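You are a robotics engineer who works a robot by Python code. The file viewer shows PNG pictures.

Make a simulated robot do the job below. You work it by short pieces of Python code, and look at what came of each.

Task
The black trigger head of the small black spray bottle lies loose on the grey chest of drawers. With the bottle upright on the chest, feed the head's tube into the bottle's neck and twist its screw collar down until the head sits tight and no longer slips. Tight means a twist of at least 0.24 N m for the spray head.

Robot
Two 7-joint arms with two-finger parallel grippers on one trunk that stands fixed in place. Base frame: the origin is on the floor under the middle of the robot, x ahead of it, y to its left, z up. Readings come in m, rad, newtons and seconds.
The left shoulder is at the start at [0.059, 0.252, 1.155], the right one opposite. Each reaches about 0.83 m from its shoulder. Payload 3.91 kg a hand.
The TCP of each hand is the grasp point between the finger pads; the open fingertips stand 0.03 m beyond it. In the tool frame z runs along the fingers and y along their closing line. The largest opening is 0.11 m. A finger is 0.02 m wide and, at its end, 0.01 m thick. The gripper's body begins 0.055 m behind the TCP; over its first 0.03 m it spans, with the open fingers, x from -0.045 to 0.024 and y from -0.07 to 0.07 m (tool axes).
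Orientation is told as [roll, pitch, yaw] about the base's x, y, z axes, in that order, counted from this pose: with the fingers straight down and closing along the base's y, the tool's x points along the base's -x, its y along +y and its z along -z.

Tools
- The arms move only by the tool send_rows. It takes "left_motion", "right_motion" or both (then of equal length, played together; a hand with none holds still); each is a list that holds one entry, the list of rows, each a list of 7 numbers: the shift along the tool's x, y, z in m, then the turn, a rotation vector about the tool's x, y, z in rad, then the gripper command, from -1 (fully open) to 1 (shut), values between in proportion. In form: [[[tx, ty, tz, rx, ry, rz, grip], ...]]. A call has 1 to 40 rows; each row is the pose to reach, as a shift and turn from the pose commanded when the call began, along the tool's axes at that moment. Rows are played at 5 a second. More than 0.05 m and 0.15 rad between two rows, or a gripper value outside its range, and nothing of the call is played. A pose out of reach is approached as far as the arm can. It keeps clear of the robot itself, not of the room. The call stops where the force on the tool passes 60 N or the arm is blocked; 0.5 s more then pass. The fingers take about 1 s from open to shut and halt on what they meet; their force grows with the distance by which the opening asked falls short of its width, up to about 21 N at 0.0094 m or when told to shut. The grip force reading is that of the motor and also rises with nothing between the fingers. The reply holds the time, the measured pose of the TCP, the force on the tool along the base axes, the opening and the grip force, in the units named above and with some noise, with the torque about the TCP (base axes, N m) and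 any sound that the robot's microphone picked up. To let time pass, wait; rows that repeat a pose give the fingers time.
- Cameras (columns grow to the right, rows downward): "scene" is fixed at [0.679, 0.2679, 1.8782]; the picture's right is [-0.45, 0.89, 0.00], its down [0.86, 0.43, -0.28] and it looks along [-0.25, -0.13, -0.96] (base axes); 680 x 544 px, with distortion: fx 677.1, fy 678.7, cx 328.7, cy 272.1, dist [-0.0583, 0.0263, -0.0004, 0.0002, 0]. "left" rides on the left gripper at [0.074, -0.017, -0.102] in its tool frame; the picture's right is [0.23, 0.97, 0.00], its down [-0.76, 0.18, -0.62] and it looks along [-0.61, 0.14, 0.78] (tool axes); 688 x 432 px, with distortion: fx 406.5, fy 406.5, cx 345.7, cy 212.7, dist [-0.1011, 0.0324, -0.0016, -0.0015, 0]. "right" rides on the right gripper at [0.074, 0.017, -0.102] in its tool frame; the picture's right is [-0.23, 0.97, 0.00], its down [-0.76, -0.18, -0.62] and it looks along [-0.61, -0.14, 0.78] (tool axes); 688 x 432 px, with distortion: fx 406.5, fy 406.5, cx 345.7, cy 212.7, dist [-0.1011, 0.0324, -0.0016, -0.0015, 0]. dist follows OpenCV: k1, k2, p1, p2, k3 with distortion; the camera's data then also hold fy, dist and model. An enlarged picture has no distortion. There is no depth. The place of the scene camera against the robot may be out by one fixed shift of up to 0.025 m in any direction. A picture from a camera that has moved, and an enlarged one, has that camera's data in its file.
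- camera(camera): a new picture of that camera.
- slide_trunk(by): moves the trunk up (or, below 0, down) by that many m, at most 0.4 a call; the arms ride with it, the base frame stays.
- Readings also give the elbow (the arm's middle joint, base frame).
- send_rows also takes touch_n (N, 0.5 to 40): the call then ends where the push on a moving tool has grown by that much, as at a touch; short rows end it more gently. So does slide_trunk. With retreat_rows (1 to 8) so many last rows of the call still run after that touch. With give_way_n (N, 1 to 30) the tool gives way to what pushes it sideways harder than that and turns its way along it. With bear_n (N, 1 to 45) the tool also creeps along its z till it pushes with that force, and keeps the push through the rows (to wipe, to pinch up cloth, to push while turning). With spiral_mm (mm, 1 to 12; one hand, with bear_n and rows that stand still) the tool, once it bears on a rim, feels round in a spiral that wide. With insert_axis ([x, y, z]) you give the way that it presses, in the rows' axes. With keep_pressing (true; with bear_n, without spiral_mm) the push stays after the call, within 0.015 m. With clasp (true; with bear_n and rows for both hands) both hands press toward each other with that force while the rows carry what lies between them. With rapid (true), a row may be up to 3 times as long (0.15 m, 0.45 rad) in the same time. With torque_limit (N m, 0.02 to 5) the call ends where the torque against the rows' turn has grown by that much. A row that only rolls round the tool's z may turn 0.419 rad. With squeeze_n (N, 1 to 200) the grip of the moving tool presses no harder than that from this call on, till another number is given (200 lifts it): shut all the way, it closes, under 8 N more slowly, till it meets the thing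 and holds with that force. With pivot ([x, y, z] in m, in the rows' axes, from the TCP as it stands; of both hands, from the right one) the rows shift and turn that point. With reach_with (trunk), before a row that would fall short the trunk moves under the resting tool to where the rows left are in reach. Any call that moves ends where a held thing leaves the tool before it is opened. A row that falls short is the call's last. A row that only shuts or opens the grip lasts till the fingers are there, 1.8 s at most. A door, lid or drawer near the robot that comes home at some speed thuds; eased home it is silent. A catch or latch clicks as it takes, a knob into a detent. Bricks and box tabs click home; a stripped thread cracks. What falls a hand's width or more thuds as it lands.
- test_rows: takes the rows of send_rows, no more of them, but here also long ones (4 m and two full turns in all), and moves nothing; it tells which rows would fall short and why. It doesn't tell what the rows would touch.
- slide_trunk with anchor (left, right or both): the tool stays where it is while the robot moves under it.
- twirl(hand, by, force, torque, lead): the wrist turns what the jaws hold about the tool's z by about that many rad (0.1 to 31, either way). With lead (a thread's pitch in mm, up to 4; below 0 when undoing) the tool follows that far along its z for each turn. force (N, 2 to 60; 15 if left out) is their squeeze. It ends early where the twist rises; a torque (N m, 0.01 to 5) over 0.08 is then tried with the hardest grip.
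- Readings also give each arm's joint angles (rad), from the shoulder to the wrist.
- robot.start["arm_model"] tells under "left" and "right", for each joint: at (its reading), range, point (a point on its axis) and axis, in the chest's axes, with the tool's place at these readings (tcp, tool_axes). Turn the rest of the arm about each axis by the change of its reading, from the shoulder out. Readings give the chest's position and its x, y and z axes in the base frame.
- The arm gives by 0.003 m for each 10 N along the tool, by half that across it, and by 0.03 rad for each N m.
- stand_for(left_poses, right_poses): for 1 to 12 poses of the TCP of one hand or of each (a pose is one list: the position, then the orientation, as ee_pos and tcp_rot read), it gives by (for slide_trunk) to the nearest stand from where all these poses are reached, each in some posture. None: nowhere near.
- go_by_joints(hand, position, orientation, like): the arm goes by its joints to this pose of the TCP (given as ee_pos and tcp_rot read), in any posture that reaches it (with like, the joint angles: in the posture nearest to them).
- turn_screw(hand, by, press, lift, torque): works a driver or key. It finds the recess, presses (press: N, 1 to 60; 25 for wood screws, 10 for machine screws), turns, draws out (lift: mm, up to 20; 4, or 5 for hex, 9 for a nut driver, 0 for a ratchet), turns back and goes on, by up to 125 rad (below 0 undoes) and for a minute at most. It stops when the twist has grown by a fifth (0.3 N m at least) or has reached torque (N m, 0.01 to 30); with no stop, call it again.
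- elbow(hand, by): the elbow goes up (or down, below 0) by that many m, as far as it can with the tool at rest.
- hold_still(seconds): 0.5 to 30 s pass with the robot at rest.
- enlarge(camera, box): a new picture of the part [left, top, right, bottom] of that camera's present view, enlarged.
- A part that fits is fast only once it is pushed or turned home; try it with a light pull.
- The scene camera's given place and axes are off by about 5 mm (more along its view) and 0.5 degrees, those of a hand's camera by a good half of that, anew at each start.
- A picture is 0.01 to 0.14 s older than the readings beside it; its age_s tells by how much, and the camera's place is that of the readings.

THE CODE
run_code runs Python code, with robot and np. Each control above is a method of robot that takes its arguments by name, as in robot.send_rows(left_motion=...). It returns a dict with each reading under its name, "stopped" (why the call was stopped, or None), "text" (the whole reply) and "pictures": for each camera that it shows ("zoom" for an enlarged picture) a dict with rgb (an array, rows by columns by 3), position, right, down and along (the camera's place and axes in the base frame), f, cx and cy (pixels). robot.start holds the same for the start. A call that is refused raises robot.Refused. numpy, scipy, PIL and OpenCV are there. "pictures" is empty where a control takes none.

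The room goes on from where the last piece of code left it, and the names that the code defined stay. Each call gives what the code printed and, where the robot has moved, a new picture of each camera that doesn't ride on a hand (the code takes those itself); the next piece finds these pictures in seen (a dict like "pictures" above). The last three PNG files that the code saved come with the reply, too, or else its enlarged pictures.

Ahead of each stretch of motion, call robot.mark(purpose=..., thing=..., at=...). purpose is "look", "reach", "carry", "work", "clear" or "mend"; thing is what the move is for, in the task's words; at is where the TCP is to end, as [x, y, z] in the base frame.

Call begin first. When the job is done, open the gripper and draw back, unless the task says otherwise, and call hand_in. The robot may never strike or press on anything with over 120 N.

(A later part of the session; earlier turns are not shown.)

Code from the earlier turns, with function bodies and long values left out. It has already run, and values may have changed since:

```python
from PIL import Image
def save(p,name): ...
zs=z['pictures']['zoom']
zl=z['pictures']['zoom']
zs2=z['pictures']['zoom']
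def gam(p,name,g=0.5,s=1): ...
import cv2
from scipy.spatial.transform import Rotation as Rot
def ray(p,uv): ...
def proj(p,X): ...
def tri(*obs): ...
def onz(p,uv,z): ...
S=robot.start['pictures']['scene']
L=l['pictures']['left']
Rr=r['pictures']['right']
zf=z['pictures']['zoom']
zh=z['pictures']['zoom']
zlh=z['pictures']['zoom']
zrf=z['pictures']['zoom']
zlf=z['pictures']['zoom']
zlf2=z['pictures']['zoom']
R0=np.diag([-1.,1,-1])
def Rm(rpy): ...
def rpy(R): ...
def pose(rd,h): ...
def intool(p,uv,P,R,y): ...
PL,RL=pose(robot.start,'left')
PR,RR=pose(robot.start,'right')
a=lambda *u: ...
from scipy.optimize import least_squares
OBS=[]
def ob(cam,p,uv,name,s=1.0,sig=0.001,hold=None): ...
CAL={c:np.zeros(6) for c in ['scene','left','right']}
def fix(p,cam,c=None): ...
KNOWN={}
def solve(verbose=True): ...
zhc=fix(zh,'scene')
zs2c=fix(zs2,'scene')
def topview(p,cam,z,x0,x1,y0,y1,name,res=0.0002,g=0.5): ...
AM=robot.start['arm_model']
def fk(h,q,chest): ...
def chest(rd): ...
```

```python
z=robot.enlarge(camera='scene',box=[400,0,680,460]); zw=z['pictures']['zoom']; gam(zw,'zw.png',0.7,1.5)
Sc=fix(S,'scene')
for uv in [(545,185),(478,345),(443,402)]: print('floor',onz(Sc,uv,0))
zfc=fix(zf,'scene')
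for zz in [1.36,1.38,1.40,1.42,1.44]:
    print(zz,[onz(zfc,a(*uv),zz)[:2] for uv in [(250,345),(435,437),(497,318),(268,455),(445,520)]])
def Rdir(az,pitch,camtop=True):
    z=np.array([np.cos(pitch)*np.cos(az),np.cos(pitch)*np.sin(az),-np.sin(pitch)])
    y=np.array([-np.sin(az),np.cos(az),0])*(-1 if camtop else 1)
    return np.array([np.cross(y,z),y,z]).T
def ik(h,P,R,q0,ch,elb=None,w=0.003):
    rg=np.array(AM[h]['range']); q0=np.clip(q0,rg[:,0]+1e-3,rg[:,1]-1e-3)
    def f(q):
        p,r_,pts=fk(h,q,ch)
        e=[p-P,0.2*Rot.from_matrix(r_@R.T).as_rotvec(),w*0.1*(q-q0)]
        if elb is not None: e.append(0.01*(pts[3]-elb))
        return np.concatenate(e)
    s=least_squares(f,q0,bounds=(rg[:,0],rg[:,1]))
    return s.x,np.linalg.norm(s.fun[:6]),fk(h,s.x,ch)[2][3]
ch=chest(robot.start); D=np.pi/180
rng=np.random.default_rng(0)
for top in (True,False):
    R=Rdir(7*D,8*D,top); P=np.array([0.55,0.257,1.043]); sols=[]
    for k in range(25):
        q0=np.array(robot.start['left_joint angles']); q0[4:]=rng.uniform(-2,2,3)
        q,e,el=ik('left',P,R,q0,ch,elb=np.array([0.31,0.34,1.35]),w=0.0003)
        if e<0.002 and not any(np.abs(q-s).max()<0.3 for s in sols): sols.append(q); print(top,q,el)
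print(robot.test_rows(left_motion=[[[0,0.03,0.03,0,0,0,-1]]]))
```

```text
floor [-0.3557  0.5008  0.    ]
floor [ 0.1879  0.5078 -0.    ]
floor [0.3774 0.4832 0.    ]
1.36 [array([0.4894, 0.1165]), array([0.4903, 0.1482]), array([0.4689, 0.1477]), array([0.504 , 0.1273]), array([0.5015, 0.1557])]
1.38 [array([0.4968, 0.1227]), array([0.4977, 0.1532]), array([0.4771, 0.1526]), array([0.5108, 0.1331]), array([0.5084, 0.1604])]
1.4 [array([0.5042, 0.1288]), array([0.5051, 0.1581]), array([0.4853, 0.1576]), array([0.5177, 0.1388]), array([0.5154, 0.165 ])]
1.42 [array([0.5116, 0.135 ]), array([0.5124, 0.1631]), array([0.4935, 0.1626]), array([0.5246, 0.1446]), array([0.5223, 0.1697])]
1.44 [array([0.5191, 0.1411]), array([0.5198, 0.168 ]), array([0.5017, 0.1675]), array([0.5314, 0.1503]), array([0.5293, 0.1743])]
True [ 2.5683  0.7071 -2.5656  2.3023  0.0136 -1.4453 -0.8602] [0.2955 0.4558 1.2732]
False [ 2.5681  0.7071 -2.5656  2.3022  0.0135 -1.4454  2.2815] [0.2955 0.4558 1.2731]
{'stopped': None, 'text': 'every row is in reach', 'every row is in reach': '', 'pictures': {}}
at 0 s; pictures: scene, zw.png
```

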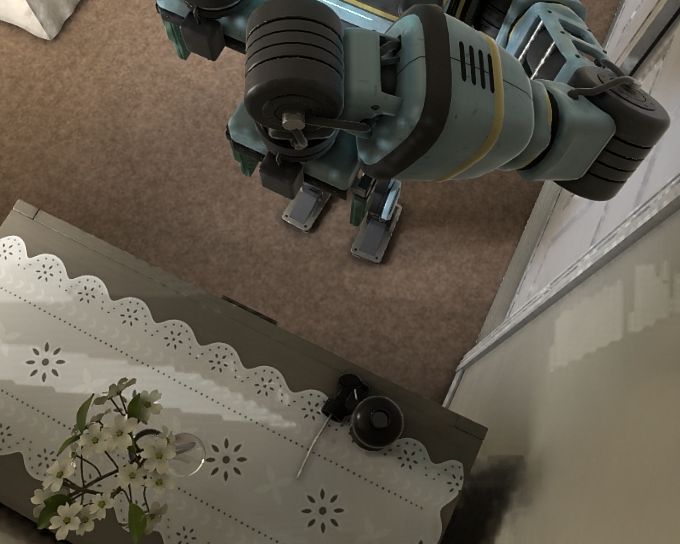

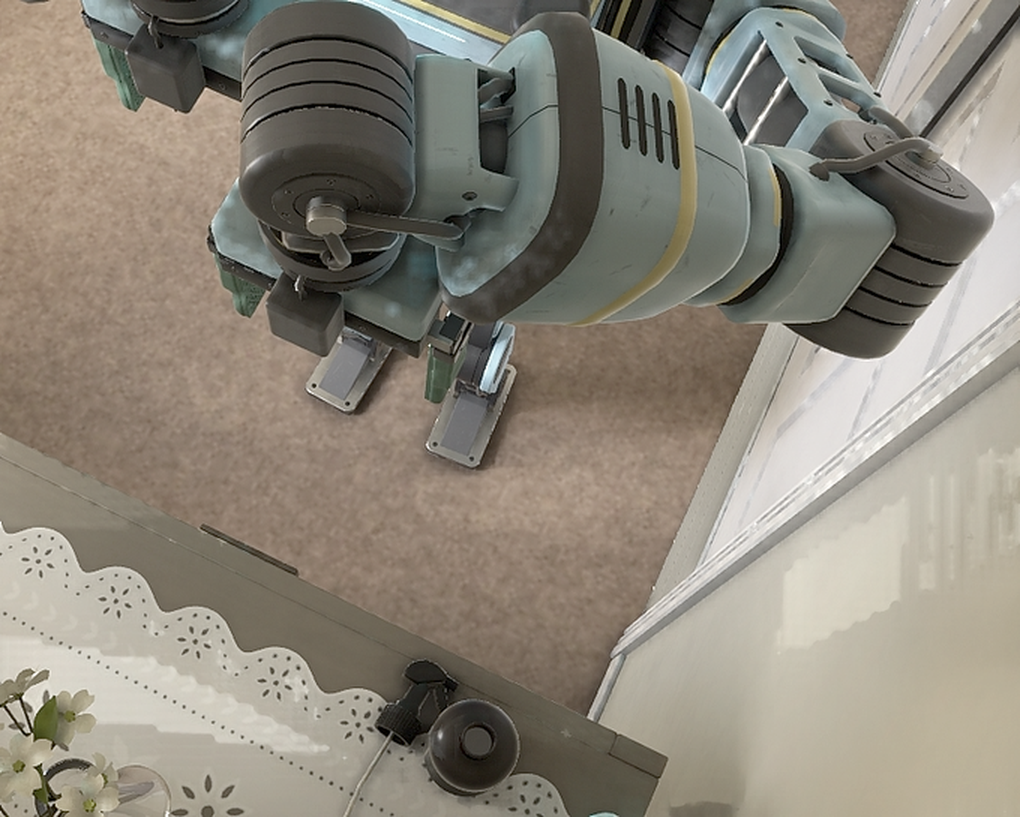

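```python
def solve3(axes,at,Rt):
    # R(a1,t1)R(a2,t2)R(a3,t3)=Rt
    a1,a2,a3=axes; v=Rt@a3
    A=a1@a3-(a1@a2)*(a2@a3); B=a1@np.cross(a2,a3); C=a1@v-(a1@a2)*(a2@a3)
    r=np.hypot(A,B); ph=np.arctan2(B,A); out=[]
    for s in (1,-1):
        t2=ph+s*np.arccos(np.clip(C/r,-1,1)); u=Rot.from_rotvec(a2*t2).apply(a3)
        up=u-a1*(a1@u); vp=v-a1*(a1@v); t1=np.arctan2(a1@np.cross(up,vp),up@vp)
        R3=(Rot.from_rotvec(a1*t1)*Rot.from_rotvec(a2*t2)).as_matrix().T@Rt
        t3=Rot.from_matrix(R3).as_rotvec()@a3
        out.append((np.array([t1,t2,t3])+at+np.pi)%(2*np.pi)-np.pi)
    return out
def unit(v): v=np.asarray(v,float); return v/np.linalg.norm(v)
def aik(h,P,R,sw,ch):
    m=AM[h]; pt=np.array(m['point']); ax=np.array([unit(x) for x in m['axis']]); at=np.array(m['at']); rg=np.array(m['range'])
    cp,cR=ch; Sh=pt[1]; T0=Rot.from_matrix(np.array(m['tool_axes']).T).as_matrix()
    Rt=cR.T@R; W=cR.T@(P-cp)+Rt@T0.T@(pt[5]-np.array(m['tcp']))
    d=np.linalg.norm(W-Sh); qs=np.linspace(rg[3,0],rg[3,1],200)
    Ws=pt[3]+Rot.from_rotvec(np.outer(qs-at[3],ax[3])).apply(pt[5]-pt[3]); ds=np.linalg.norm(Ws-Sh,axis=1); k=ds.argmax()
    if d>ds.max() or d<ds[-1]: return []
    q4=np.interp(d,ds[k:][::-1],qs[k:][::-1]); R4=Rot.from_rotvec((q4-at[3])*ax[3]).as_matrix(); W0=pt[3]+R4@(pt[5]-pt[3])
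    u0=unit(W0-Sh); e0=pt[3]-Sh; e0=unit(e0-u0*(u0@e0)); u=unit(W-Sh); dn=cR.T@[0,0,-1]; dn=unit(dn-u*(u@dn))
    e=Rot.from_rotvec(u*sw*(1 if h=='left' else -1)).apply(dn)
    Rs=np.array([u,e,np.cross(u,e)]).T@np.array([u0,e0,np.cross(u0,e0)])
    out=[]
    for qa in solve3(ax[:3],at[:3],Rs):
        for qb in solve3(ax[4:],at[4:],(Rs@R4).T@Rt@T0.T):
            q=np.r_[qa,q4,qb]
            if (q>=rg[:,0]-0.005).all() and (q<=rg[:,1]+0.005).all(): out.append((q,cp+cR@(Sh+Rs@(pt[3]-Sh))))
    return out
def sweep(h,P,R,ch,step=20,rng_=(-40,200)):
    for sw in range(*rng_,step):
        for q,el in aik(h,np.array(P),R,sw*D,ch): print('  ',sw,np.round(q,2),np.round(el,3))
print('start'); sweep('left',PL,RL,ch,5,(80,120))
print('pick top'); sweep('left',[0.55,0.257,1.043],Rdir(7*D,8*D,True),ch)
print('twist'); sweep('left',[0.61,0.306,1.155],Rm([0,0,0]),ch)
print('ins seated'); sweep('left',[0.585,0.306,1.205],Rm([0,-20*D,0]),ch)
print('ins top'); sweep('left',[0.585,0.306,1.30],Rm([0,-20*D,0]),ch)
print('right hold'); sweep('right',[0.598,0.297,1.08],Rdir(35*D,0,True),ch)
print('right pick'); sweep('right',[0.556,0.25,1.043],Rdir(15*D,8*D,True),ch)
```

```text
start
   95 [ 2.64  0.45 -1.48  1.4  -1.03  2.   -2.04] [0.31  0.371 1.34 ]
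   95 [ 2.64  0.45 -1.48  1.4   2.11 -2.    1.1 ] [0.31  0.371 1.34 ]
   100 [ 2.7   0.45 -1.57  1.4  -0.98  1.95 -2.08] [0.3   0.371 1.353]
   100 [ 2.7   0.45 -1.57  1.4   2.16 -1.95  1.07] [0.3   0.371 1.353]
   105 [ 2.76  0.45 -1.67  1.4  -0.93  1.9  -2.11] [0.289 0.371 1.365]
   105 [ 2.76  0.45 -1.67  1.4   2.21 -1.9   1.03] [0.289 0.371 1.365]
   110 [ 2.82  0.44 -1.76  1.4  -0.87  1.86 -2.15] [0.279 0.369 1.377]
   110 [ 2.82  0.44 -1.76  1.4   2.27 -1.86  0.99] [0.279 0.369 1.377]
   115 [ 2.87  0.43 -1.85  1.4  -0.82  1.81 -2.19] [0.268 0.365 1.389]
   115 [ 2.87  0.43 -1.85  1.4   2.32 -1.81  0.95] [0.268 0.365 1.389]
pick top
   -20 [ 0.67 -0.32  0.11  2.3  -0.14 -1.05  2.89] [0.161 0.151 0.852]
   20 [ 0.7   0.29 -0.23  2.3  -0.23 -1.18 -2.67] [0.172 0.341 0.852]
   40 [ 0.81  0.58 -0.45  2.3  -0.23 -1.25 -2.33] [0.19  0.424 0.899]
   60 [ 1.04  0.83 -0.76  2.3  -0.21 -1.32 -2.  ] [0.213 0.485 0.971]
   80 [ 1.48  1.   -1.27  2.3  -0.16 -1.38 -1.67] [0.239 0.516 1.058]
   100 [-1.1   2.15  1.22  2.3  -0.09 -1.43 -1.34] [0.265 0.515 1.152]
   100 [ 2.04  0.99 -1.92  2.3  -0.09 -1.43 -1.34] [0.265 0.515 1.152]
   120 [-0.69  2.33  0.73  2.3  -0.02 -1.44 -1.01] [0.288 0.48  1.239]
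   120 [ 2.46  0.81 -2.41  2.3  -0.02 -1.44 -1.01] [0.288 0.48  1.239]
twist
   80 [-0.88  2.56  1.74  1.04 -1.54  1.94 -2.66] [0.342 0.411 1.232]
   80 [-0.88  2.56  1.74  1.04  1.6  -1.94  0.48] [0.342 0.411 1.232]
   80 [ 2.26  0.58 -1.4   1.04 -1.54  1.94 -2.66] [0.342 0.411 1.232]
   80 [ 2.26  0.58 -1.4   1.04  1.6  -1.94  0.48] [0.342 0.411 1.232]
   100 [-0.68  2.56  1.32  1.04 -1.25  1.77 -2.7 ] [0.327 0.409 1.276]
   100 [-0.68  2.56  1.32  1.04  1.89 -1.77  0.45] [0.327 0.409 1.276]
   100 [ 2.46  0.58 -1.82  1.04 -1.25  1.77 -2.7 ] [0.327 0.409 1.276]
   100 [ 2.46  0.58 -1.82  1.04  1.89 -1.77  0.45] [0.327 0.409 1.276]
   120 [ 2.63  0.51 -2.21  1.04 -0.96  1.61 -2.78] [0.315 0.392 1.317]
   120 [ 2.63  0.51 -2.21  1.04  2.18 -1.61  0.36] [0.315 0.392 1.317]
ins seated
   60 [-1.07  2.44  2.21  1.46 -1.86  1.98 -2.52] [0.326 0.449 1.191]
   60 [-1.07  2.44  2.21  1.46  1.29 -1.98  0.62] [0.326 0.449 1.191]
   60 [ 2.08  0.7  -0.94  1.46 -1.86  1.98 -2.52] [0.326 0.449 1.191]
   60 [ 2.08  0.7  -0.94  1.46  1.29 -1.98  0.62] [0.326 0.449 1.191]
   80 [-0.79  2.35  1.75  1.46 -1.59  1.74 -2.48] [0.296 0.468 1.246]
   80 [-0.79  2.35  1.75  1.46  1.55 -1.74  0.66] [0.296 0.468 1.246]
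   80 [ 2.36  0.79 -1.4   1.46 -1.59  1.74 -2.48] [0.296 0.468 1.246]
   80 [ 2.36  0.79 -1.4   1.46  1.55 -1.74  0.66] [0.296 0.468 1.246]
   100 [-0.47  2.36  1.25  1.46 -1.34  1.51 -2.5 ] [0.267 0.465 1.305]
   100 [-0.47  2.36  1.25  1.46  1.8  -1.51  0.64] [0.267 0.465 1.305]
   100 [ 2.67  0.78 -1.89  1.46 -1.34  1.51 -2.5 ] [0.267 0.465 1.305]
   100 [ 2.67  0.78 -1.89  1.46  1.8  -1.51  0.64] [0.267 0.465 1.305]
   120 [-0.22  2.48  0.81  1.46 -1.07  1.28 -2.59] [0.243 0.439 1.361]
   120 [-0.22  2.48  0.81  1.46  2.07 -1.28  0.55] [0.243 0.439 1.361]
   120 [ 2.93  0.66 -2.33  1.46 -1.07  1.28 -2.59] [0.243 0.439 1.361]
   120 [ 2.93  0.66 -2.33  1.46  2.07 -1.28  0.55] [0.243 0.439 1.361]
ins top
   80 [-0.59  2.49  1.71  1.17 -1.52  1.86 -2.6 ] [0.299 0.431 1.303]
   80 [-0.59  2.49  1.71  1.17  1.62 -1.86  0.54] [0.299 0.431 1.303]
   80 [ 2.55  0.65 -1.44  1.17 -1.52  1.86 -2.6 ] [0.299 0.431 1.303]
   80 [ 2.55  0.65 -1.44  1.17  1.62 -1.86  0.54] [0.299 0.431 1.303]
   100 [-0.36  2.5   1.27  1.17 -1.25  1.67 -2.64] [0.269 0.427 1.346]
   100 [-0.36  2.5   1.27  1.17  1.9  -1.67  0.5 ] [0.269 0.427 1.346]
   100 [ 2.78  0.64 -1.87  1.17 -1.25  1.67 -2.64] [0.269 0.427 1.346]
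   100 [ 2.78  0.64 -1.87  1.17  1.9  -1.67  0.5 ] [0.269 0.427 1.346]
right hold
   60 [ 1.63 -0.38 -1.3   1.02  2.79  0.71  1.35] [ 0.339 -0.101  1.051]
   60 [ 1.63 -0.38 -1.3   1.02 -0.35 -0.71 -1.79] [ 0.339 -0.101  1.051]
   80 [ 1.8  -0.36 -1.55  1.02 -0.24 -0.76 -1.54] [ 0.354 -0.107  1.093]
   100 [ 1.97 -0.37 -1.8   1.02 -0.11 -0.79 -1.29] [ 0.358 -0.103  1.138]
right pick
   60 [ 1.56 -0.38 -1.38  1.22  2.82  1.28  1.35] [ 0.331 -0.102  1.031]
   60 [ 1.56 -0.38 -1.38  1.22 -0.32 -1.29 -1.8 ] [ 0.331 -0.102  1.031]
   80 [ 1.77 -0.36 -1.6   1.22 -0.09 -1.33 -1.59] [ 0.351 -0.106  1.082]
   100 [ 1.97 -0.39 -1.81  1.22  0.14 -1.32 -1.37] [ 0.356 -0.099  1.137]
at 0 s; pictures: none, as the robot has not moved
```

```python
zwc=fix(zw,'scene')
for uv in [(612,655),(588,720),(650,605),(740,325),(625,632)]: print('floor',onz(zwc,a(*uv),0))
for uv in [(1020,310),(1020,372)]: print('frame',[onz(zwc,a(*uv),zz) for zz in (1.1,1.2,1.3)])
def jpath(h,q0,q1,ch,pts=[[0,0,0.03]],n=11):
    for t in np.linspace(0,1,n):
        P,R,pp=fk(h,np.array(q0)*(1-t)+np.array(q1)*t,ch)
        print(round(t,2),*[np.round(P+R@np.array(x),3) for x in pts],'wr',np.round(pp[5],3),'el',np.round(pp[3],3))
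Rp=Rdir(7*D,8*D,True); Ppre=np.array([0.485,0.249,1.065])
sweep('left',Ppre,Rp,ch,5,(10,40))
qpre=aik('left',Ppre,Rp,22*D,ch)[0][0]
jpath('left',robot.start['left_joint angles'],qpre,ch,[[0,0.065,0.03],[0,-0.065,0.03]])
print(rpy(Rp))
```

```text
floor [0.2792 0.481  0.    ]
floor [0.3898 0.4878 0.    ]
floor [0.1777 0.5039 0.    ]
floor [-0.3447  0.4525  0.    ]
floor [0.236 0.485 0.   ]
frame [array([0.154 , 0.5281, 1.1   ]), array([0.2215, 0.4963, 1.2   ]), array([0.289 , 0.4645, 1.3   ])]
frame [array([0.2004, 0.5431, 1.1   ]), array([0.262 , 0.5094, 1.2   ]), array([0.3236, 0.4756, 1.3   ])]
Traceback (most recent call last):
  File "code12", line 11, in <module>
    qpre=aik('left',Ppre,Rp,22*D,ch)[0][0]
         ~~~~~~~~~~~~~~~~~~~~~~~~~~~^^^
IndexError: list index out of range
at 0 s; pictures: none, as the robot has not moved
```

```python
Rp=Rdir(7*D,14*D,True); Ppre=np.array([0.522,0.245,1.085])
sweep('left',Ppre,Rp,ch,5,(10,40))
qpre=aik('left',Ppre,Rp,22*D,ch)[0][0]
jpath('left',robot.start['left_joint angles'],qpre,ch,[[0,0.065,0.03],[0,-0.065,0.03]],21)
print(rpy(Rp))
```

```text
10 [ 0.82  0.12 -0.17  2.42 -0.19 -1.5  -2.9 ] [0.21  0.286 0.858]
   15 [ 0.83  0.2  -0.21  2.42 -0.17 -1.52 -2.81] [0.213 0.311 0.863]
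   20 [ 0.85  0.27 -0.26  2.42 -0.15 -1.53 -2.73] [0.216 0.334 0.871]
   25 [ 0.88  0.35 -0.3   2.42 -0.13 -1.54 -2.65] [0.219 0.357 0.881]
   30 [ 0.9   0.42 -0.35  2.42 -0.11 -1.55 -2.57] [0.223 0.379 0.892]
   35 [ 0.94  0.5  -0.4   2.42 -0.09 -1.56 -2.48] [0.226 0.4   0.905]
0.0 [0.456 0.205 1.261] [0.456 0.075 1.261] wr [0.456 0.14  1.481] el [0.312 0.371 1.337]
0.05 [0.485 0.194 1.237] [0.457 0.067 1.234] wr [0.461 0.129 1.455] el [0.327 0.369 1.316]
0.1 [0.512 0.18  1.214] [0.457 0.062 1.208] wr [0.464 0.12  1.43 ] el [0.34  0.367 1.294]
0.15 [0.536 0.162 1.194] [0.458 0.059 1.183] wr [0.464 0.112 1.406] el [0.351 0.365 1.27 ]
0.2 [0.557 0.143 1.177] [0.46  0.058 1.16 ] wr [0.463 0.107 1.384] el [0.36  0.363 1.246]
0.25 [0.574 0.121 1.164] [0.463 0.058 1.138] wr [0.461 0.104 1.363] el [0.368 0.361 1.221]
0.3 [0.586 0.099 1.153] [0.468 0.06  1.117] wr [0.457 0.102 1.343] el [0.373 0.36  1.195]
0.35 [0.595 0.079 1.146] [0.475 0.062 1.099] wr [0.452 0.103 1.324] el [0.375 0.358 1.169]
0.4 [0.6   0.06  1.142] [0.484 0.065 1.083] wr [0.447 0.105 1.306] el [0.376 0.357 1.142]
0.45 [0.603 0.045 1.139] [0.495 0.069 1.07 ] wr [0.441 0.109 1.29 ] el [0.374 0.355 1.116]
0.5 [0.603 0.034 1.139] [0.508 0.075 1.06 ] wr [0.435 0.115 1.273] el [0.371 0.354 1.09 ]
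0.55 [0.601 0.028 1.139] [0.522 0.083 1.052] wr [0.429 0.122 1.258] el [0.365 0.353 1.064]
0.6 [0.598 0.026 1.139] [0.535 0.093 1.047] wr [0.421 0.13  1.243] el [0.356 0.351 1.038]
0.65 [0.594 0.029 1.138] [0.549 0.107 1.045] wr [0.414 0.139 1.228] el [0.346 0.35  1.013]
0.7 [0.591 0.038 1.136] [0.56  0.126 1.046] wr [0.406 0.15  1.213] el [0.333 0.349 0.989]
0.75 [0.587 0.051 1.132] [0.569 0.148 1.048] wr [0.397 0.161 1.199] el [0.318 0.348 0.967]
0.8 [0.583 0.068 1.126] [0.574 0.175 1.052] wr [0.388 0.173 1.185] el [0.302 0.347 0.945]
0.85 [0.579 0.091 1.117] [0.575 0.206 1.057] wr [0.377 0.185 1.171] el [0.283 0.346 0.925]
0.9 [0.574 0.118 1.106] [0.57  0.24  1.063] wr [0.366 0.198 1.157] el [0.263 0.345 0.906]
0.95 [0.568 0.149 1.092] [0.56  0.276 1.07 ] wr [0.353 0.21  1.144] el [0.241 0.344 0.889]
1.0 [0.559 0.184 1.078] [0.543 0.313 1.078] wr [0.339 0.222 1.131] el [0.217 0.344 0.875]
[ 0.      1.3265 -3.0194]
at 0 s; pictures: none, as the robot has not moved
```

```python
Rp=Rdir(7*D,10*D,True); Ppre=np.array([0.515,0.24,1.135])
sweep('left',Ppre,Rp,ch,5,(15,30))
qpre=aik('left',Ppre,Rp,22*D,ch)[0][0]
jpath('left',robot.start['left_joint angles'],qpre,ch,[[0,0.065,0.03],[0,-0.065,0.03],[0.09,-0.017,-0.11]],11)
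print(rpy(Rp))
```

```text
15 [ 0.96  0.17 -0.23  2.45 -0.18 -1.6  -2.84] [0.248 0.303 0.883]
   20 [ 0.98  0.25 -0.27  2.45 -0.15 -1.62 -2.76] [0.25  0.327 0.891]
   25 [ 1.    0.33 -0.31  2.45 -0.13 -1.63 -2.68] [0.253 0.35  0.9  ]
0.0 [0.456 0.205 1.261] [0.456 0.075 1.261] [0.366 0.123 1.402] wr [0.456 0.14  1.481] el [0.312 0.371 1.337]
0.1 [0.51  0.181 1.219] [0.455 0.063 1.211] [0.38  0.143 1.346] wr [0.46  0.118 1.434] el [0.338 0.366 1.297]
0.2 [0.554 0.143 1.189] [0.456 0.06  1.167] [0.405 0.162 1.298] wr [0.455 0.104 1.392] el [0.359 0.362 1.253]
0.3 [0.582 0.099 1.171] [0.464 0.063 1.13 ] [0.437 0.173 1.261] wr [0.446 0.098 1.356] el [0.372 0.358 1.206]
0.4 [0.594 0.059 1.165] [0.481 0.069 1.102] [0.47  0.177 1.236] wr [0.434 0.1   1.324] el [0.377 0.354 1.158]
0.5 [0.594 0.032 1.167] [0.505 0.078 1.084] [0.495 0.177 1.226] wr [0.421 0.109 1.295] el [0.375 0.35  1.109]
0.6 [0.588 0.023 1.172] [0.532 0.095 1.08 ] [0.507 0.18  1.229] wr [0.406 0.124 1.269] el [0.365 0.347 1.06 ]
0.7 [0.579 0.033 1.174] [0.556 0.126 1.086] [0.503 0.19  1.237] wr [0.391 0.144 1.244] el [0.347 0.344 1.013]
0.8 [0.572 0.064 1.169] [0.569 0.173 1.099] [0.485 0.208 1.246] wr [0.374 0.167 1.218] el [0.322 0.341 0.969]
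0.9 [0.565 0.112 1.154] [0.564 0.237 1.115] [0.455 0.228 1.249] wr [0.353 0.192 1.193] el [0.29  0.339 0.929]
1.0 [0.552 0.179 1.13 ] [0.536 0.308 1.13 ] [0.421 0.245 1.243] wr [0.329 0.217 1.168] el [0.251 0.337 0.894]
[ 0.      1.3963 -3.0194]
at 0 s; pictures: none, as the robot has not moved
```

```python
robot.mark(purpose='reach',thing='black trigger head',at=[0.551,0.257,1.044])
rd=robot.go_by_joints(hand='left',position=Ppre.tolist(),orientation=rpy(Rp).tolist(),like=qpre.tolist())
print(rd['text'])
c=robot.camera(camera='left'); L1=c['pictures']['left']; gam(L1,'L1.png',0.6,1.5)
print(c.keys())
```

```text
clock: 2.4
left_ee_pos: [0.549, 0.2486, 1.1943]
left_tcp_rot: [0.863, 0.18, -1.098]
left_ft_force: [0.7, 0.2, 0.0]
left_ft_torque: [0.0, 0.01, -0.01]
left_opening: 0.1102
left_finger_force: 0.1
left_joint angles: [2.618, 0.677, -1.824, 1.93, 1.199, -1.74, -0.063]
left_elbow: [0.2934, 0.4356, 1.3071]
right_ee_pos: [0.3667, 0.0094, 1.2927]
right_tcp_rot: [0.001, 0.001, -0.001]
right_ft_force: [0.0, -0.1, 0.2]
right_ft_torque: [-0.02, 0.0, 0.01]
right_opening: 0.1098
right_finger_force: 0.0
right_joint angles: [2.553, 0.106, -1.197, 1.443, -1.028, 2.011, -1.574]
right_elbow: [0.3396, -0.2624, 1.3364]
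the left forearm leant on something, up to 22 N
trunk travel left (down, up): [-0.417, 0.097]
chest position: [0.0421, -0.0019, 1.1631]
chest axes: [[0.9065, 0.0004, -0.4222], [0.0, 1.0, 0.0009], [0.4222, -0.0008, 0.9065]]
stops so far: 1
stopped (left hand): the arm was blocked (forearm on something outside); the commanded pose is now the measured one
dict_keys(['stopped', 'text', 'taken', 'pictures'])
at 2 s; pictures: scene, L1.png
```

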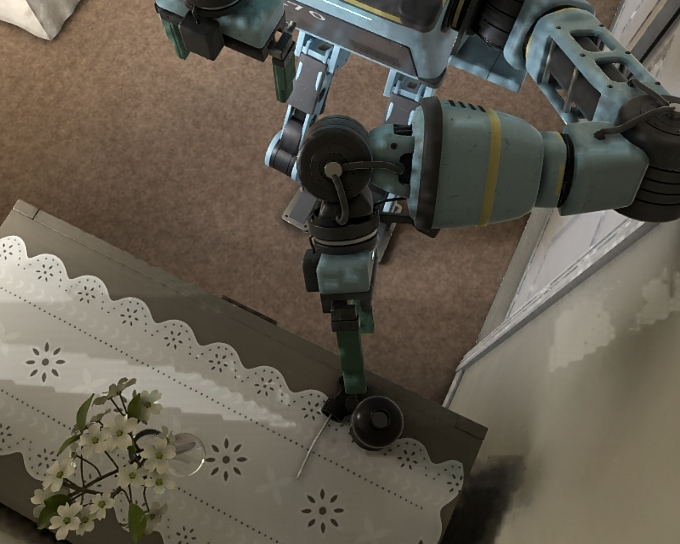

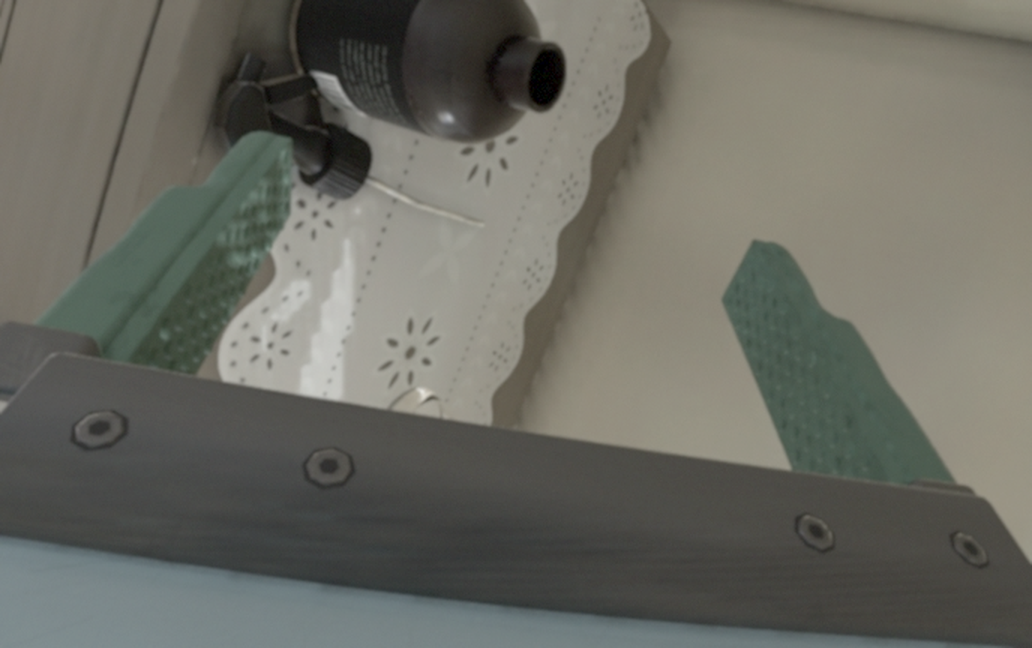

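```python
z=robot.enlarge(camera='left',box=[130,0,400,170]); L1z=z['pictures']['zoom']; gam(L1z,'L1z.png',0.55,1.5)
ch=chest(rd)
PL1,RL1=pose(rd,'left'); print('wrist',PL1-0.19*RL1[:,2],RL1)
def maxely(P,R,ch):
    Sh=ch[0]+ch[1]@np.array(AM['left']['point'][1]); W=np.array(P)-0.19*R[:,2]; d=np.linalg.norm(W-Sh); u=(W-Sh)/d
    aa=(0.334**2-0.309**2+d*d)/(2*d); r_=np.sqrt(max(0,0.334**2-aa*aa)); return Sh[1]+aa*u[1]+r_*np.sqrt(1-u[1]**2)
print(maxely(PL1,RL1,ch))
CMD={h:pose(rd,h) for h in ('left','right')}
from scipy.spatial.transform import Slerp
def path(h,way,n=None,ds=0.03,da=0.13,smooth=True):
    pts=[CMD[h]]+[(np.array(p,float),R) for p,R in way]
    Ls=[max(np.linalg.norm(pts[i+1][0]-pts[i][0])/ds,Rot.from_matrix(pts[i][1].T@pts[i+1][1]).magnitude()/da,1e-3) for i in range(len(pts)-1)]
    s=np.r_[0,np.cumsum(Ls)]; n=n or int(np.ceil(s[-1])); t=np.linspace(0,s[-1],n+1)
    sl=Slerp(s,Rot.from_matrix([p[1] for p in pts])); Ps=np.array([np.interp(t,s,[p[0][k] for p in pts]) for k in range(3)]).T
    if smooth and n>2: Ps[1:-1]=0.25*Ps[:-2]+0.5*Ps[1:-1]+0.25*Ps[2:]
    return list(zip(Ps[1:],sl(t[1:]).as_matrix()))
def rows(h,poses,g):
    P0,R0_=CMD[h]; g=np.broadcast_to(g,len(poses))
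    return [[[*map(float,R0_.T@(P-P0)),*map(float,Rot.from_matrix(R0_.T@R).as_rotvec()),float(gg)] for (P,R),gg in zip(poses,g)]]
def gr(op): return 1-2*op/0.11
def send(left=None,right=None,gl=None,gr_=None,quiet=False,**kw):
    global rd
    if left is not None: kw['left_motion']=rows('left',left,gl)
    if right is not None: kw['right_motion']=rows('right',right,gr_)
    rd=robot.send_rows(**kw)
    for h,p in (('left',left),('right',right)):
        if p is not None: CMD[h]=pose(rd,h) if (rd['stopped'] or 'bear_n' in kw or np.linalg.norm(p[-1][0]-pose(rd,h)[0])>0.003) else p[-1]
    if not quiet: print(rd['text'])
    return rd
Rv=Rdir(40*D,10*D,True); Pv=np.array([0.53,-0.10,1.17])
pr=path('right',[(Pv,Rv)]); print(len(pr),robot.test_rows(right_motion=rows('right',pr,-1))['text'])
for P,R in pr[::3]: print(P,P-0.19*R[:,2])
sweep('right',Pv,Rv,ch)
Rl=Rdir(35*D,20*D,True); Pl=np.array([0.40,0.085,1.23])+0.19*Rl[:,2]
pl=path('left',[(Pl,Rl)],n=len(pr))
for P,R in pl[::3]: print(P,P-0.19*R[:,2],maxely(P,R,ch))
print(robot.test_rows(left_motion=rows('left',pl,-1),right_motion=rows('right',pr,-1))['text'])
sweep('left',Pl,Rl,ch)
```

```text
wrist [0.4305 0.1632 1.3158] [[-0.448   0.6408  0.6234]
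 [ 0.8759  0.175   0.4496]
 [ 0.179   0.7475 -0.6397]]
0.4429820642156105
21 every row is in reach
[0.3745 0.0042 1.2869] [ 0.3793 -0.011   1.4762]
[ 0.3978 -0.0114  1.2693] [ 0.4078 -0.0723  1.4491]
[ 0.4211 -0.0271  1.2518] [ 0.4227 -0.1296  1.4117]
[ 0.4445 -0.0427  1.2343] [ 0.4253 -0.1773  1.367 ]
[ 0.4678 -0.0583  1.2167] [ 0.4183 -0.2109  1.3185]
[ 0.4911 -0.074   1.1992] [ 0.4059 -0.228   1.2706]
[ 0.5144 -0.0896  1.1817] [ 0.393  -0.2284  1.2274]
   -20 [ 1.1  -0.37  0.09  2.25 -2.7   1.71 -0.41] [ 0.276 -0.137  0.927]
   -20 [ 1.1  -0.37  0.09  2.25  0.44 -1.71  2.73] [ 0.276 -0.137  0.927]
   0 [ 1.1  -0.06 -0.08  2.25 -2.56  1.55 -0.13] [ 0.288 -0.23   0.911]
   20 [ 1.15  0.24 -0.26  2.25 -2.46  1.36  0.13] [ 0.295 -0.324  0.927]
   40 [ 1.27  0.52 -0.48  2.25 -2.41  1.15  0.39] [ 0.296 -0.407  0.974]
   40 [ 1.27  0.52 -0.48  2.25  0.73 -1.15 -2.75] [ 0.296 -0.407  0.974]
   60 [ 1.49  0.76 -0.79  2.25 -2.42  0.93  0.67] [ 0.292 -0.469  1.047]
   60 [ 1.49  0.76 -0.79  2.25  0.72 -0.93 -2.47] [ 0.292 -0.469  1.047]
   80 [ 1.88  0.93 -1.25  2.25 -2.53  0.73  1.02] [ 0.282 -0.503  1.135]
   80 [ 1.88  0.93 -1.25  2.25  0.61 -0.73 -2.12] [ 0.282 -0.503  1.135]
   100 [-0.75  2.21  1.3   2.25 -2.78  0.57  1.49] [ 0.269 -0.504  1.229]
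   100 [-0.75  2.21  1.3   2.25  0.36 -0.57 -1.65] [ 0.269 -0.504  1.229]
   100 [ 2.39  0.93 -1.84  2.25 -2.78  0.57  1.49] [ 0.269 -0.504  1.229]
   100 [ 2.39  0.93 -1.84  2.25  0.36 -0.57 -1.65] [ 0.269 -0.504  1.229]
   120 [-0.35  2.36  0.82  2.25 -0.05 -0.52 -1.02] [ 0.252 -0.473  1.318]
   120 [ 2.79  0.78 -2.32  2.25 -0.05 -0.52 -1.02] [ 0.252 -0.473  1.318]
[0.5489 0.2457 1.1929] [0.4301 0.1577 1.3123] 0.43945663779695776
[0.5485 0.2369 1.1887] [0.428  0.1421 1.3009] 0.4293060545423605
[0.5481 0.2282 1.1845] [0.4249 0.1279 1.2887] 0.4199428246624039
[0.5477 0.2195 1.1804] [0.4208 0.1153 1.276 ] 0.411536921187282
[0.5473 0.2107 1.1762] [0.4158 0.1046 1.263 ] 0.40422666681334746
[0.5469 0.202  1.172 ] [0.4102 0.0957 1.2502] 0.39811198174471385
[0.5465 0.1932 1.1678] [0.4042 0.0887 1.2378] 0.39324796174337917
every row is in reach
   0 [ 1.18 -0.32 -0.33  2.05  2.15  1.77  0.26] [0.294 0.137 0.945]
   0 [ 1.18 -0.32 -0.33  2.05 -0.99 -1.77 -2.88] [0.294 0.137 0.945]
   20 [ 1.3  -0.06 -0.5   2.05  2.38  2.    0.47] [0.33  0.217 0.96 ]
   20 [ 1.3  -0.06 -0.5   2.05 -0.76 -2.   -2.67] [0.33  0.217 0.96 ]
   120 [ 2.61  0.45 -2.    2.05 -2.2   1.83  2.06] [0.324 0.369 1.322]
   120 [ 2.61  0.45 -2.    2.05  0.94 -1.83 -1.08] [0.324 0.369 1.322]
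   140 [ 2.87  0.29 -2.29  2.05 -2.02  1.57  2.22] [0.287 0.324 1.389]
   140 [ 2.87  0.29 -2.29  2.05  1.12 -1.57 -0.92] [0.287 0.324 1.389]
at 2 s; pictures: scene, L1z.png
```

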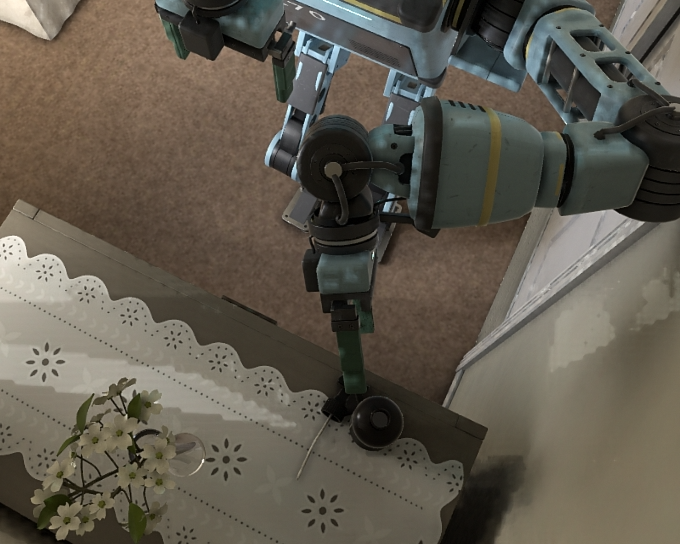

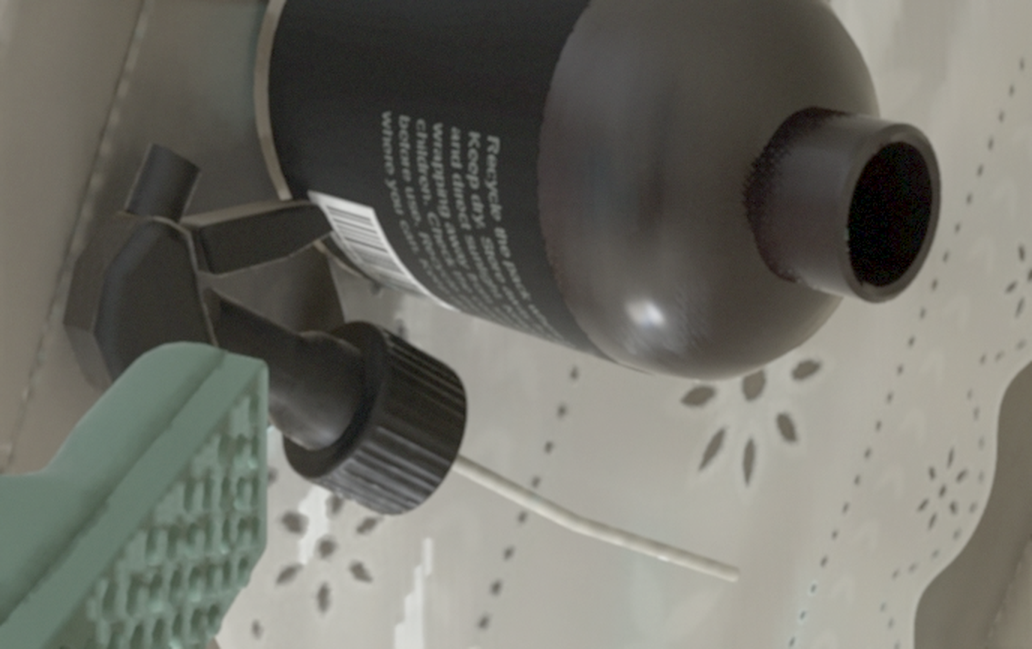

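```python
for n,uv in dict(tip=(738,575),neck=(890,212),fl1=(326,547),fl2=(754,384),bend=(587,526),noz=(176,158),hfront=(152,219),trig=(196,230)).items(): ob('left',L1z,uv,n,1.5,0.002)
ob('left',L1,(410,352),'fl3',1.5,0.002)
PT=solve()
print([onz(fix(S,'scene'),uv,zz) for uv in [(118,380),(88,398),(150,392)] for zz in (1.15,1.3)])
Rl=Rdir(12*D,12*D,True); Pl=np.array([0.38,0.09,1.19])+0.19*Rl[:,2]
Rmid=Slerp([0,1],Rot.from_matrix([RL1,Rl]))(0.3).as_matrix()
pl=path('left',[([0.555,0.195,1.185],Rmid),(Pl,Rl)],n=len(pr))
for P,R in pl[::2]: print(P,P-0.19*R[:,2],maxely(P,R,ch))
gl=np.linspace(-1,gr(0.052),len(pl))
t=robot.test_rows(left_motion=rows('left',pl,gl),right_motion=rows('right',pr,-1))['text']; print(t)
sweep('left',Pl,Rl,ch)
if t=='every row is in reach':
    robot.mark(purpose='mend',thing='left arm off the wall, toward the black trigger head',at=Pl.tolist())
    send(pl,pr,gl,-1)
```

```text
{'scene': array([ 0.008 ,  0.0071, -0.0123, -0.0016,  0.002 ,  0.0017]), 'left': array([-0.002 , -0.0002,  0.0055,  0.0017,  0.002 , -0.0033]), 'right': array([-0.0011,  0.001 , -0.0001, -0.0052, -0.0032,  0.0042])} tip z, halfwidth [0.0291 0.0096]
bend [0.6654 0.2503 1.0489] +- [0.0017 0.0005 0.0022]
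corner [0.5498 0.4355 1.0223] +- [0.0015 0.0017 0.0032]
fl1 [0.6278 0.2291 1.0246] +- [0.0015 0.0006 0.0024]
fl2 [0.7292 0.2946 1.0248] +- [0.0022 0.0006 0.0024]
fl3 [0.728  0.1618 1.0243] +- [0.002  0.0009 0.0023]
hfront [0.5695 0.2709 1.0388] +- [0.0013 0.0006 0.0024]
neck [0.6102 0.3073 1.1324] +- [0.0014 0.0006 0.0013]
noz [0.5729 0.2809 1.0342] +- [0.0013 0.0006 0.0024]
tip [0.7106 0.2517 1.0548] +- [0.0019 0.0006 0.0021]
trig [0.5767 0.2722 1.0383] +- [0.0013 0.0006 0.0024]
big [('left', 'bend', array([0.4, 2.5]))]
[array([0.7023, 0.0324, 1.15  ]), array([0.6987, 0.0827, 1.3   ]), array([0.7339, 0.0132, 1.15  ]), array([0.7239, 0.0673, 1.3   ]), array([0.6977, 0.0705, 1.15  ]), array([0.695, 0.113, 1.3  ])]
[0.55   0.2401 1.1928] [0.4283 0.1526 1.3096] 0.436471020375517
[0.5519 0.2231 1.1899] [0.4235 0.1329 1.297 ] 0.4235932231900048
[0.5538 0.2061 1.1869] [0.4184 0.1149 1.2842] 0.41108671325765883
[0.5553 0.1921 1.1833] [0.4128 0.102  1.2709] 0.40203192244151975
[0.5562 0.1828 1.1787] [0.4067 0.0954 1.2568] 0.39816772938276734
[0.5572 0.1738 1.174 ] [0.4008 0.0909 1.2432] 0.3956505523983118
[0.5581 0.1648 1.1693] [0.3953 0.0881 1.2304] 0.39422035049104026
[0.559  0.1557 1.1646] [0.3904 0.0868 1.2185] 0.39385443202794546
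[0.5599 0.1467 1.1599] [0.3861 0.0868 1.2077] 0.3944830672806573
[0.5609 0.1377 1.1552] [0.3826 0.088  1.1982] 0.3959860908832019
[0.5618 0.1286 1.1505] [0.38 0.09 1.19] 0.39819317389392084
every row is in reach
   0 [ 1.04 -0.28 -0.38  2.14  2.48  1.51  0.21] [0.264 0.148 0.91 ]
   0 [ 1.04 -0.28 -0.38  2.14 -0.66 -1.51 -2.93] [0.264 0.148 0.91 ]
   20 [ 1.17 -0.01 -0.54  2.14  2.64  1.69  0.47] [0.303 0.23  0.926]
   20 [ 1.17 -0.01 -0.54  2.14 -0.5  -1.69 -2.67] [0.303 0.23  0.926]
   40 [ 1.35  0.22 -0.75  2.14  2.84  1.81  0.77] [0.335 0.304 0.972]
   40 [ 1.35  0.22 -0.75  2.14 -0.3  -1.81 -2.37] [0.335 0.304 0.972]
   60 [ 1.59  0.41 -1.01  2.14 -0.06 -1.87 -2.05] [0.355 0.36  1.042]
   80 [ 1.9   0.53 -1.34  2.14  0.18 -1.85 -1.72] [0.362 0.392 1.129]
   100 [ 2.24  0.54 -1.7   2.14 -2.74  1.76  1.73] [0.354 0.396 1.221]
   100 [ 2.24  0.54 -1.7   2.14  0.4  -1.76 -1.41] [0.354 0.396 1.221]
   120 [ 2.56  0.45 -2.04  2.14 -2.56  1.61  2.01] [0.332 0.371 1.307]
   120 [ 2.56  0.45 -2.04  2.14  0.58 -1.61 -1.13] [0.332 0.371 1.307]
   140 [ 2.82  0.28 -2.32  2.14 -2.43  1.42  2.26] [0.299 0.322 1.377]
   140 [ 2.82  0.28 -2.32  2.14  0.72 -1.42 -0.88] [0.299 0.322 1.377]
clock: 7.0
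left_ee_pos: [0.5604, 0.1289, 1.1498]
left_tcp_rot: [0.014, 1.361, -2.915]
left_ft_force: [-0.1, 0.6, 0.1]
left_ft_torque: [0.0, -0.03, -0.02]
left_opening: 0.0526
left_finger_force: 0.1
left_joint angles: [2.613, 0.417, -2.098, 2.136, 0.614, -1.581, -1.077]
left_elbow: [0.3267, 0.3618, 1.3215]
right_ee_pos: [0.5291, -0.0975, 1.1703]
right_tcp_rot: [-0.001, 1.397, -2.437]
right_ft_force: [-0.2, 0.3, -0.3]
right_ft_torque: [-0.01, -0.03, 0.02]
right_opening: 0.1098
right_finger_force: 0.1
right_joint angles: [1.916, 0.93, -1.295, 2.248, -2.541, 0.714, 1.049]
right_elbow: [0.2797, -0.504, 1.1452]
left joints allow a turn about the tool's z of: [2.269, -5.934]
right joints allow a turn about the tool's z of: [3.316, -4.538]
the left forearm leant on something, up to 5 N
trunk travel left (down, up): [-0.417, 0.097]
chest position: [0.0404, -0.0008, 1.1626]
chest axes: [[0.906, 0.0, -0.4232], [0.0, 1.0, 0.0001], [0.4232, -0.0001, 0.906]]
stops so far: 1
at 7 s; pictures: scene
```

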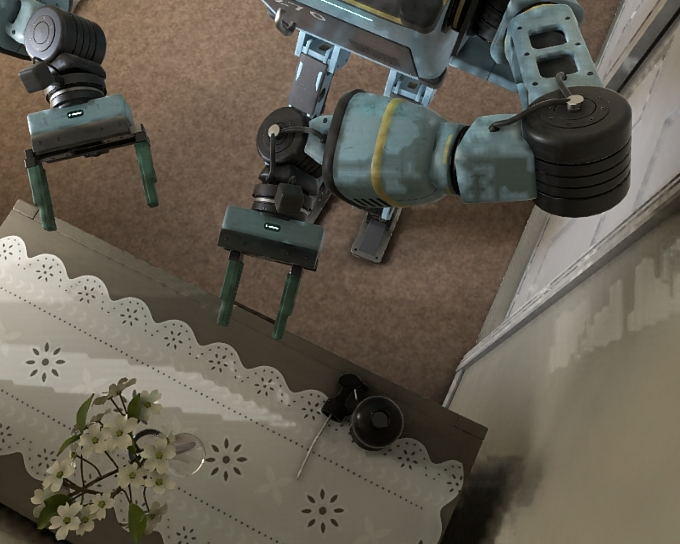

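```python
robot.mark(purpose='reach',thing='black trigger head',at=[0.551,0.257,1.042])
try:
    rd=robot.elbow(hand='left',by=-0.385); print(rd['text'])
except robot.Refused as e: print(e)
c=robot.camera(camera='left'); L2=c['pictures']['left']; gam(L2,'L2.png',0.6,1.5)
c=robot.camera(camera='right'); R2=c['pictures']['right']; gam(R2,'R2.png',0.6,1.5)
```

```text
clock: 9.7
left_ee_pos: [0.5609, 0.1286, 1.15]
left_tcp_rot: [0.018, 1.36, -2.908]
left_ft_force: [0.0, 0.3, -0.8]
left_ft_torque: [-0.01, 0.03, -0.02]
left_opening: 0.0526
left_finger_force: 0.0
left_joint angles: [1.232, 0.066, -0.613, 2.135, -0.442, -1.737, -2.562]
left_elbow: [0.3123, 0.2578, 0.9427]
right_ee_pos: [0.5292, -0.0977, 1.1699]
right_tcp_rot: [0.006, 1.394, -2.432]
right_ft_force: [0.6, 0.0, -0.4]
right_ft_torque: [0.02, 0.0, -0.01]
right_opening: 0.1098
right_finger_force: 0.1
right_joint angles: [1.915, 0.93, -1.299, 2.248, -2.541, 0.712, 1.047]
right_elbow: [0.2817, -0.4994, 1.1405]
trunk travel left (down, up): [-0.417, 0.097]
chest position: [0.0408, -0.0002, 1.1621]
chest axes: [[0.9065, 0.0002, -0.4223], [-0.0001, 1.0, 0.0004], [0.4223, -0.0003, 0.9065]]
stops so far: 1
at 10 s; pictures: scene, L2.png, R2.png
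```

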